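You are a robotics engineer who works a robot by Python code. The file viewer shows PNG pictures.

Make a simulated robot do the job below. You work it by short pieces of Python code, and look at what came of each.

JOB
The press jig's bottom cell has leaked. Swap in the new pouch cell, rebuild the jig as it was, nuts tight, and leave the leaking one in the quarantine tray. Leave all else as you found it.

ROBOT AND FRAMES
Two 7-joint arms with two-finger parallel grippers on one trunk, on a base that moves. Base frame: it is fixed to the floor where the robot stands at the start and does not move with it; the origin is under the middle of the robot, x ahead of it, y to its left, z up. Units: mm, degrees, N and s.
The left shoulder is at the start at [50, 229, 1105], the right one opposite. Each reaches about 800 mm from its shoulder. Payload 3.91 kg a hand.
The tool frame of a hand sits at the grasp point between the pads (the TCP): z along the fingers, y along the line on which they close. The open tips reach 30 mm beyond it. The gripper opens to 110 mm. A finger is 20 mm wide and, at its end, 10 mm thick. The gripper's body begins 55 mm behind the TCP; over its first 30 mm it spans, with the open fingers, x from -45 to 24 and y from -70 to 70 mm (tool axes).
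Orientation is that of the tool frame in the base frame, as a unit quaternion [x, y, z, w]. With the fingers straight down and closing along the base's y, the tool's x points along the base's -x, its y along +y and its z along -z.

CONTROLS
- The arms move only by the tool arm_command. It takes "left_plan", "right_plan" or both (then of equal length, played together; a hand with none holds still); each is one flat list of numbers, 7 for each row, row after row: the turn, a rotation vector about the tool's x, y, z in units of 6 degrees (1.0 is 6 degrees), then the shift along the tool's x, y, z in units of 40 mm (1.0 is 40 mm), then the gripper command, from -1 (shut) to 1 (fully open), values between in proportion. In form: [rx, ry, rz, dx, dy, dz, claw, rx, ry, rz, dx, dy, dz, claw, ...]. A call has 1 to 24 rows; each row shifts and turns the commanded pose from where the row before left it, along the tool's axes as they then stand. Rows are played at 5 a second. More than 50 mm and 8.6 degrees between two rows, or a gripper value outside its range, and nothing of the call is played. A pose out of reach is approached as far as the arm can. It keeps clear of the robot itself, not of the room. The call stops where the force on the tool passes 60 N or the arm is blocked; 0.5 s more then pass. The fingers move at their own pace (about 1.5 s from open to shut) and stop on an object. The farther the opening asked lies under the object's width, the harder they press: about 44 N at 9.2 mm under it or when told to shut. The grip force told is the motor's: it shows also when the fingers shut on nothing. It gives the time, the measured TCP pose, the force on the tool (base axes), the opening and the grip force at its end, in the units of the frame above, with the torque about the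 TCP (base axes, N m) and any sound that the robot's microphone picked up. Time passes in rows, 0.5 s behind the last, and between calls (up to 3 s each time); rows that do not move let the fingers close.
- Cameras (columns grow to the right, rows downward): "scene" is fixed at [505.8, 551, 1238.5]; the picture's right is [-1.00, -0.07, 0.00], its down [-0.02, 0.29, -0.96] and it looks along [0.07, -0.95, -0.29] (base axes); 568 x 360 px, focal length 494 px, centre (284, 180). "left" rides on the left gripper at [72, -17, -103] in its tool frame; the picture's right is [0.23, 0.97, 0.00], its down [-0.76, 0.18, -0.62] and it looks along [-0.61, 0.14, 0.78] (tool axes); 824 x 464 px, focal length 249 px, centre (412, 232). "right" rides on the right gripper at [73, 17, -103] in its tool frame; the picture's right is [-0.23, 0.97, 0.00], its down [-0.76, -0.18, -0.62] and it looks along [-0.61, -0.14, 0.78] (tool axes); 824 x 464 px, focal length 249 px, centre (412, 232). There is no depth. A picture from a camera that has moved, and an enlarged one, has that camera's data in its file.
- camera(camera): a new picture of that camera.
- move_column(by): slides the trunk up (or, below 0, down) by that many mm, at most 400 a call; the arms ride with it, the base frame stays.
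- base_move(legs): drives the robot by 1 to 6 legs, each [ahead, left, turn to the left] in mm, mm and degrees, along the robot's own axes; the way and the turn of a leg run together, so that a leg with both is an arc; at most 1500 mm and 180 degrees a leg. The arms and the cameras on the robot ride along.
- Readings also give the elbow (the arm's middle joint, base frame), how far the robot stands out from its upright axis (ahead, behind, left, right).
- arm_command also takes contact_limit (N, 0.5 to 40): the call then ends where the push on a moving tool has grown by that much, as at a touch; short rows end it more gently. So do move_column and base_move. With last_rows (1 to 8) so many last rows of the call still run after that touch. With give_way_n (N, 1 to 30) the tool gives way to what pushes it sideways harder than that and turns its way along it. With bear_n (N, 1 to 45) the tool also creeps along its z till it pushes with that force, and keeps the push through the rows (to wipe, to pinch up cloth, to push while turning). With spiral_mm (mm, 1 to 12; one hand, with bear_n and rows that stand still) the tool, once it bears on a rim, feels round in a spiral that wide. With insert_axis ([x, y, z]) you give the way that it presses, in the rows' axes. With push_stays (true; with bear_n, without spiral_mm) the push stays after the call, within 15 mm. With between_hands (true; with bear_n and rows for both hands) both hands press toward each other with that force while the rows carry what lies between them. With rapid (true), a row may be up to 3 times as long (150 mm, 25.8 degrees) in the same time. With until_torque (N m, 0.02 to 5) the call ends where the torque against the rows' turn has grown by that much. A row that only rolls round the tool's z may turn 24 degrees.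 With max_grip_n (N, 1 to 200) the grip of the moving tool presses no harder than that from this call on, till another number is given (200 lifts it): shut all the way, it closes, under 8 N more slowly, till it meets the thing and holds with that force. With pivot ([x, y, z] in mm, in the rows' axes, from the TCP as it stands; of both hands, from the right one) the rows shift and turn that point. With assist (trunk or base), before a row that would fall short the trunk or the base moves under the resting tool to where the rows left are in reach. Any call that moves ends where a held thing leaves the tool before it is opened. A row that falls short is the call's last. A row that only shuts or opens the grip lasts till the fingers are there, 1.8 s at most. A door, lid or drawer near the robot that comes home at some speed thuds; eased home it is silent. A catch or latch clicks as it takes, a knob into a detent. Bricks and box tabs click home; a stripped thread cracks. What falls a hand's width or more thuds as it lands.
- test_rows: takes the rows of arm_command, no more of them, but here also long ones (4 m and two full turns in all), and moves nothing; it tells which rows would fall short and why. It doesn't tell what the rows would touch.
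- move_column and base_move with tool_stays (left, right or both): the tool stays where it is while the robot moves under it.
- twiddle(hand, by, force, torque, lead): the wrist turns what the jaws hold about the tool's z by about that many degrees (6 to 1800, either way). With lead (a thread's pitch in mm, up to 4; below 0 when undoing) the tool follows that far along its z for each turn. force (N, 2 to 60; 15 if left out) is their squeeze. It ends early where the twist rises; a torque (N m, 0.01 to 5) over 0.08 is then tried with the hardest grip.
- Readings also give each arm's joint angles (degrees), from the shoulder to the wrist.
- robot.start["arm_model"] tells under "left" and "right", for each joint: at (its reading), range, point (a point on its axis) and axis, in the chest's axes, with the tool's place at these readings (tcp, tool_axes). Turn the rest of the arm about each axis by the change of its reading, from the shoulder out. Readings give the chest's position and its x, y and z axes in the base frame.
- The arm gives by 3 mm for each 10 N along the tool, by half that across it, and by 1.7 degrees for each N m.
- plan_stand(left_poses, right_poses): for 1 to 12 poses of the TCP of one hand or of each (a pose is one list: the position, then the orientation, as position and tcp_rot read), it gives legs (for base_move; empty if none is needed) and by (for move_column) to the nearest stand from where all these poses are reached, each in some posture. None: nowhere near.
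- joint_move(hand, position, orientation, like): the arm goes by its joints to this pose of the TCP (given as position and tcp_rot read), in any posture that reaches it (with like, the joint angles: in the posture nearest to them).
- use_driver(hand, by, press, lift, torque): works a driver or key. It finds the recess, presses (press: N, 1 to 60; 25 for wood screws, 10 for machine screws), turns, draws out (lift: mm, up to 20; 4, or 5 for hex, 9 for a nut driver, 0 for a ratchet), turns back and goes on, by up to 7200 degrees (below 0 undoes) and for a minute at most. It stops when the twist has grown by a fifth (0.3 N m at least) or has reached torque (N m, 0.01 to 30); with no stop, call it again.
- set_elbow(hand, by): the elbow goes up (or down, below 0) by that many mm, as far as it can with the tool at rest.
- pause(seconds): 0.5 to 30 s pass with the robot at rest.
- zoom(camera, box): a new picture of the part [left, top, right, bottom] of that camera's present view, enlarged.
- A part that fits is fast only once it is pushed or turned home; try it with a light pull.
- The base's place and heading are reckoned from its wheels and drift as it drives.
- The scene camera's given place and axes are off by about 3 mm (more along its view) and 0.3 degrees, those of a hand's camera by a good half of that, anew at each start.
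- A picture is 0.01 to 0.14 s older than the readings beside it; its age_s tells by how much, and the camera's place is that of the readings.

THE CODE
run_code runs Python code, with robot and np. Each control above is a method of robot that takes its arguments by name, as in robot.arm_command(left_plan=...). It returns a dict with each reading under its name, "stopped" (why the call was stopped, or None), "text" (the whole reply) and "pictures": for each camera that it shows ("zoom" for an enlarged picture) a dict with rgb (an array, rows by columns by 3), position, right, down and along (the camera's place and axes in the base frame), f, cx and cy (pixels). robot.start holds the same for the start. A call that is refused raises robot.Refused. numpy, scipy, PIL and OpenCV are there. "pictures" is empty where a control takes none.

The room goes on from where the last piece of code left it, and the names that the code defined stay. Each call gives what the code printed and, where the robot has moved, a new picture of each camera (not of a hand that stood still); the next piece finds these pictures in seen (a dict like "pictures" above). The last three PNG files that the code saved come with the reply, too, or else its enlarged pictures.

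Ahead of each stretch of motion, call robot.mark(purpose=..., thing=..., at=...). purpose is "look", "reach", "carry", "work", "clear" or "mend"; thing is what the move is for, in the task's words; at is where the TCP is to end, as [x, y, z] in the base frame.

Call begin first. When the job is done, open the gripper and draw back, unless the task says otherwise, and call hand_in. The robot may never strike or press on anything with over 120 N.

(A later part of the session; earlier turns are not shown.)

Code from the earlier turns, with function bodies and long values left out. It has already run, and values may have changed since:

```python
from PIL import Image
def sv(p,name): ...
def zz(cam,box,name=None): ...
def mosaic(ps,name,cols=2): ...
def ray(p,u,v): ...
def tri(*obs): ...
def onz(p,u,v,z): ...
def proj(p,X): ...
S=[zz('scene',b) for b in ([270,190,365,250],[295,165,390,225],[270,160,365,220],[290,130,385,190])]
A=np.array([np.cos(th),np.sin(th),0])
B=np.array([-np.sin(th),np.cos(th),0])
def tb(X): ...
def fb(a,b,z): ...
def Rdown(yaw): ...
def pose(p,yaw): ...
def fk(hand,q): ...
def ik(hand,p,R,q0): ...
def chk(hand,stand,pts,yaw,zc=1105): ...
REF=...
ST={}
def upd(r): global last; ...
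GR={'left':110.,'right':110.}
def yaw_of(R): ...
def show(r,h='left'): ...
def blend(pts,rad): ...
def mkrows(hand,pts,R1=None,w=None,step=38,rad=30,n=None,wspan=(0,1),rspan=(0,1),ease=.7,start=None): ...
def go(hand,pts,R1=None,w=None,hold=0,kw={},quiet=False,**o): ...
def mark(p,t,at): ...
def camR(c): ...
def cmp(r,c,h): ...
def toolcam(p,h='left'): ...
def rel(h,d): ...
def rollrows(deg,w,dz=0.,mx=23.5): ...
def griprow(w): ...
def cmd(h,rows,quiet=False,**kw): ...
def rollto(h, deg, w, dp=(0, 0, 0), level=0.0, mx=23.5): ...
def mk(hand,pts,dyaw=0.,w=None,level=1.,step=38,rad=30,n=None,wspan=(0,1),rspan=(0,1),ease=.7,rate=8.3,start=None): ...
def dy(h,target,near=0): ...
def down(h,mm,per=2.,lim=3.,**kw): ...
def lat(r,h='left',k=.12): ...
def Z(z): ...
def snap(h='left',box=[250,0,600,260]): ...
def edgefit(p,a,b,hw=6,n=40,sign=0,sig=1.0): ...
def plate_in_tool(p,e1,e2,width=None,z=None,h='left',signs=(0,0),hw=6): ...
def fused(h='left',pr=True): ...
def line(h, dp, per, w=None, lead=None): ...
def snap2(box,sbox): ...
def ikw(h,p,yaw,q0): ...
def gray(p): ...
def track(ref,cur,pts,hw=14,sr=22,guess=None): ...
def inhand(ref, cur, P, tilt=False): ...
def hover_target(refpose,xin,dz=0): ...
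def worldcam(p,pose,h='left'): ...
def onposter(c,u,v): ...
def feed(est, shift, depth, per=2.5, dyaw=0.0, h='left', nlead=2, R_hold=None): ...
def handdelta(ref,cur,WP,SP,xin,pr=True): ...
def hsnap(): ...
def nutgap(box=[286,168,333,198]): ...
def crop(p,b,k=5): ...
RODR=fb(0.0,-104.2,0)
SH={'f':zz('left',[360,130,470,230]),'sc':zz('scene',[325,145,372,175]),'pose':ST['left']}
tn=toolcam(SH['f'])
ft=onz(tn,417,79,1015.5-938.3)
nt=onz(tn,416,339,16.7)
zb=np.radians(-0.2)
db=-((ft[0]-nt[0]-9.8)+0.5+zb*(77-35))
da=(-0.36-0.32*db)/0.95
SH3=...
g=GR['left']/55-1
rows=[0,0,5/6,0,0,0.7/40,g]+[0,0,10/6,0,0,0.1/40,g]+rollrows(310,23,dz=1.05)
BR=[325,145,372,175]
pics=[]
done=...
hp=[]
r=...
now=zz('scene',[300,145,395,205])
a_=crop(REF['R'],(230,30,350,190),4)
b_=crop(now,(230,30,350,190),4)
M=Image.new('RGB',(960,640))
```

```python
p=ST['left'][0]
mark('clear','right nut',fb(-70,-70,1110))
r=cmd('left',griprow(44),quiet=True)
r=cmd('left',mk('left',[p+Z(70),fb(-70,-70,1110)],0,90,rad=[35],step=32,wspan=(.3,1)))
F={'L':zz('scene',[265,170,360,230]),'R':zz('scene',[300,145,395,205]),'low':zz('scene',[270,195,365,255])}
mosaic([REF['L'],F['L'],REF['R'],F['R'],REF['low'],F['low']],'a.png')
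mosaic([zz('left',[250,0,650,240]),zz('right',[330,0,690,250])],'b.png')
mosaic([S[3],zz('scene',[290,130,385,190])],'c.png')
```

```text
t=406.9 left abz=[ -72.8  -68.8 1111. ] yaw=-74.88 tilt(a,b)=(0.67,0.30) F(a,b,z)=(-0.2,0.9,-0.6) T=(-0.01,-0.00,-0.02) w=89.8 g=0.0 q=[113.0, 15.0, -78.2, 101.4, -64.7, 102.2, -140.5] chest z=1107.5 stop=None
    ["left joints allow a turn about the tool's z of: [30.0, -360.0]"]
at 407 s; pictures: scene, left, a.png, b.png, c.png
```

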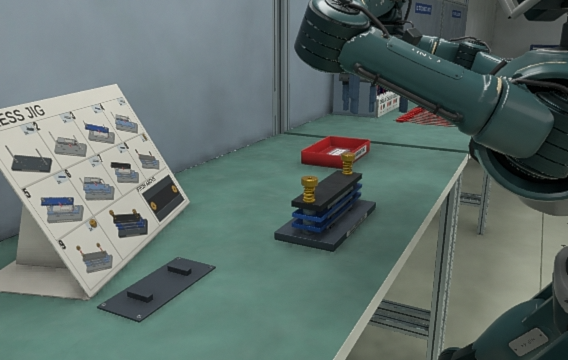

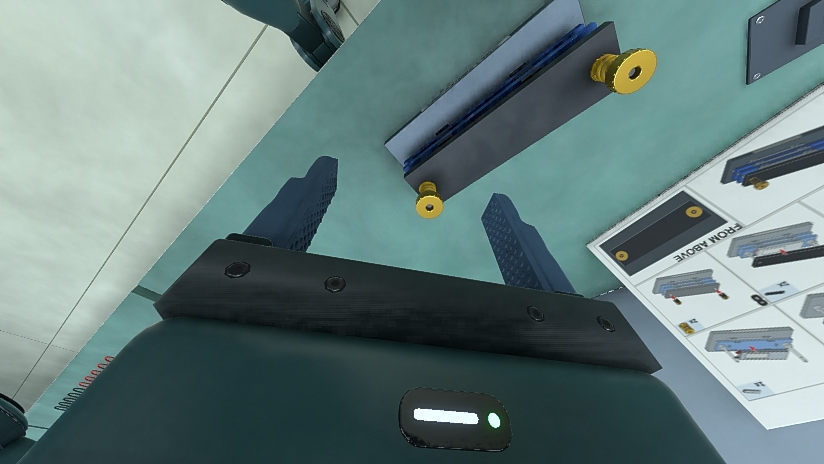

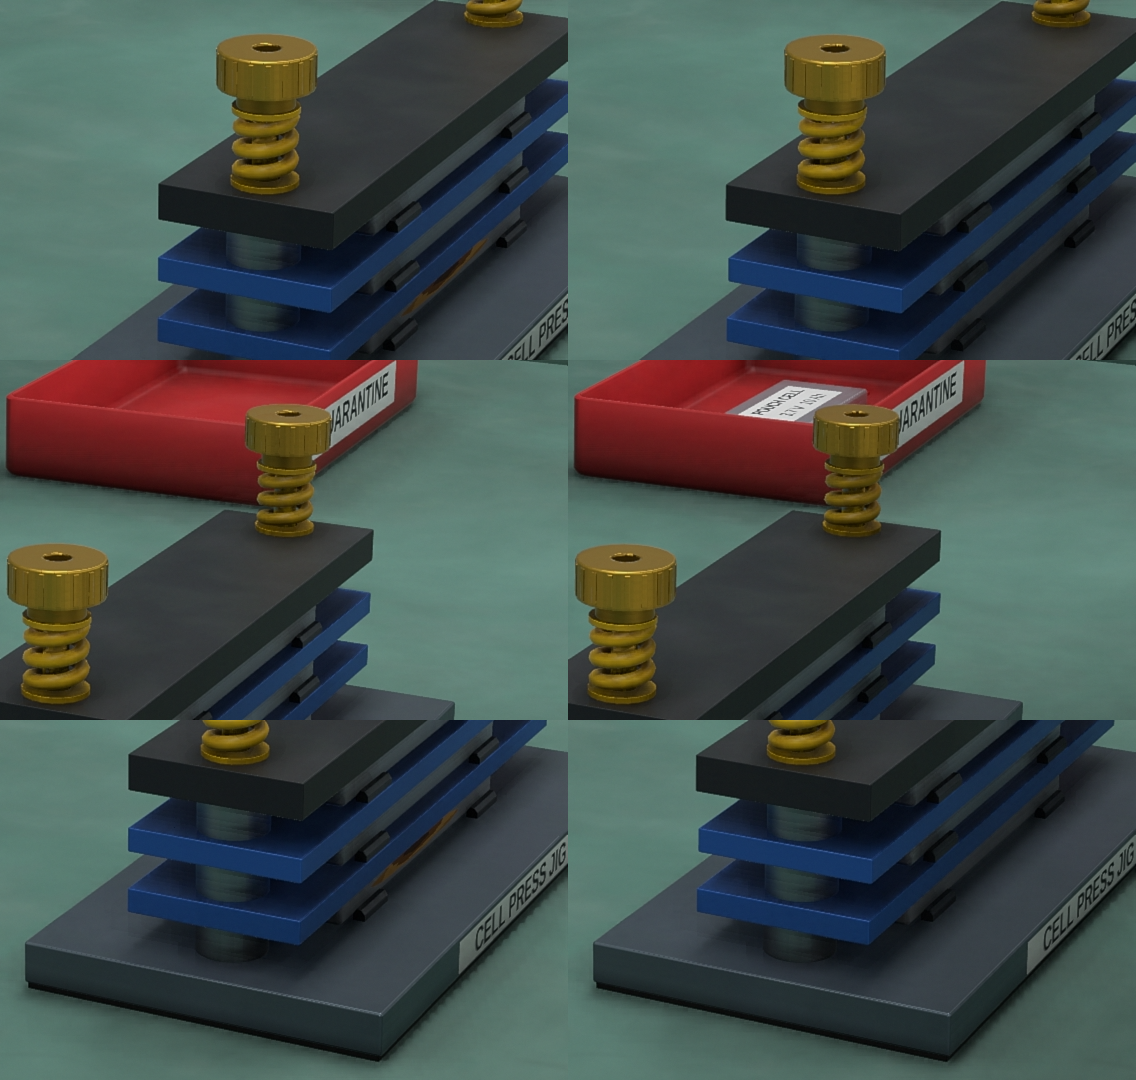

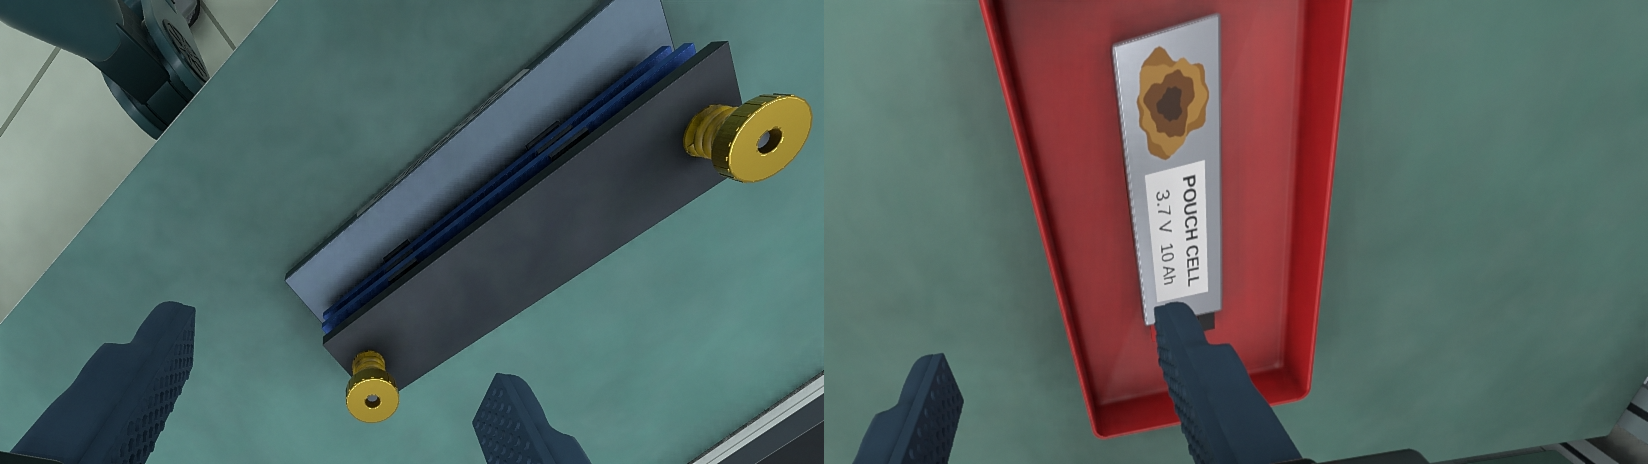

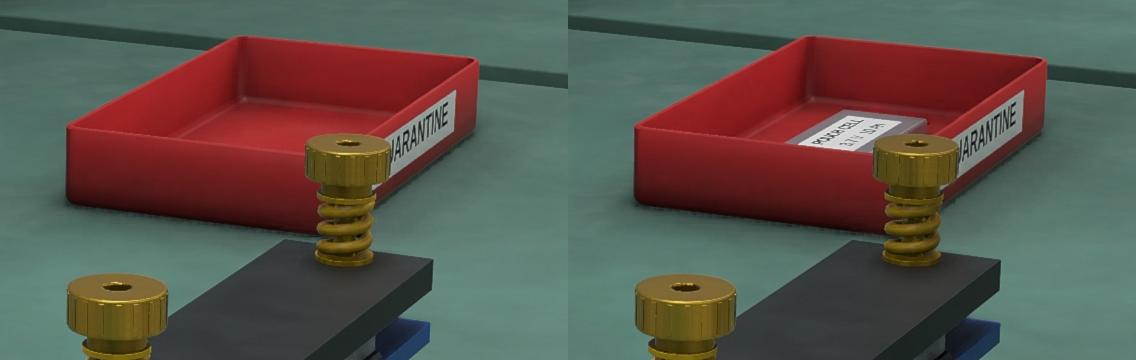

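Request:
hand_in()

```text
Handed in.
```

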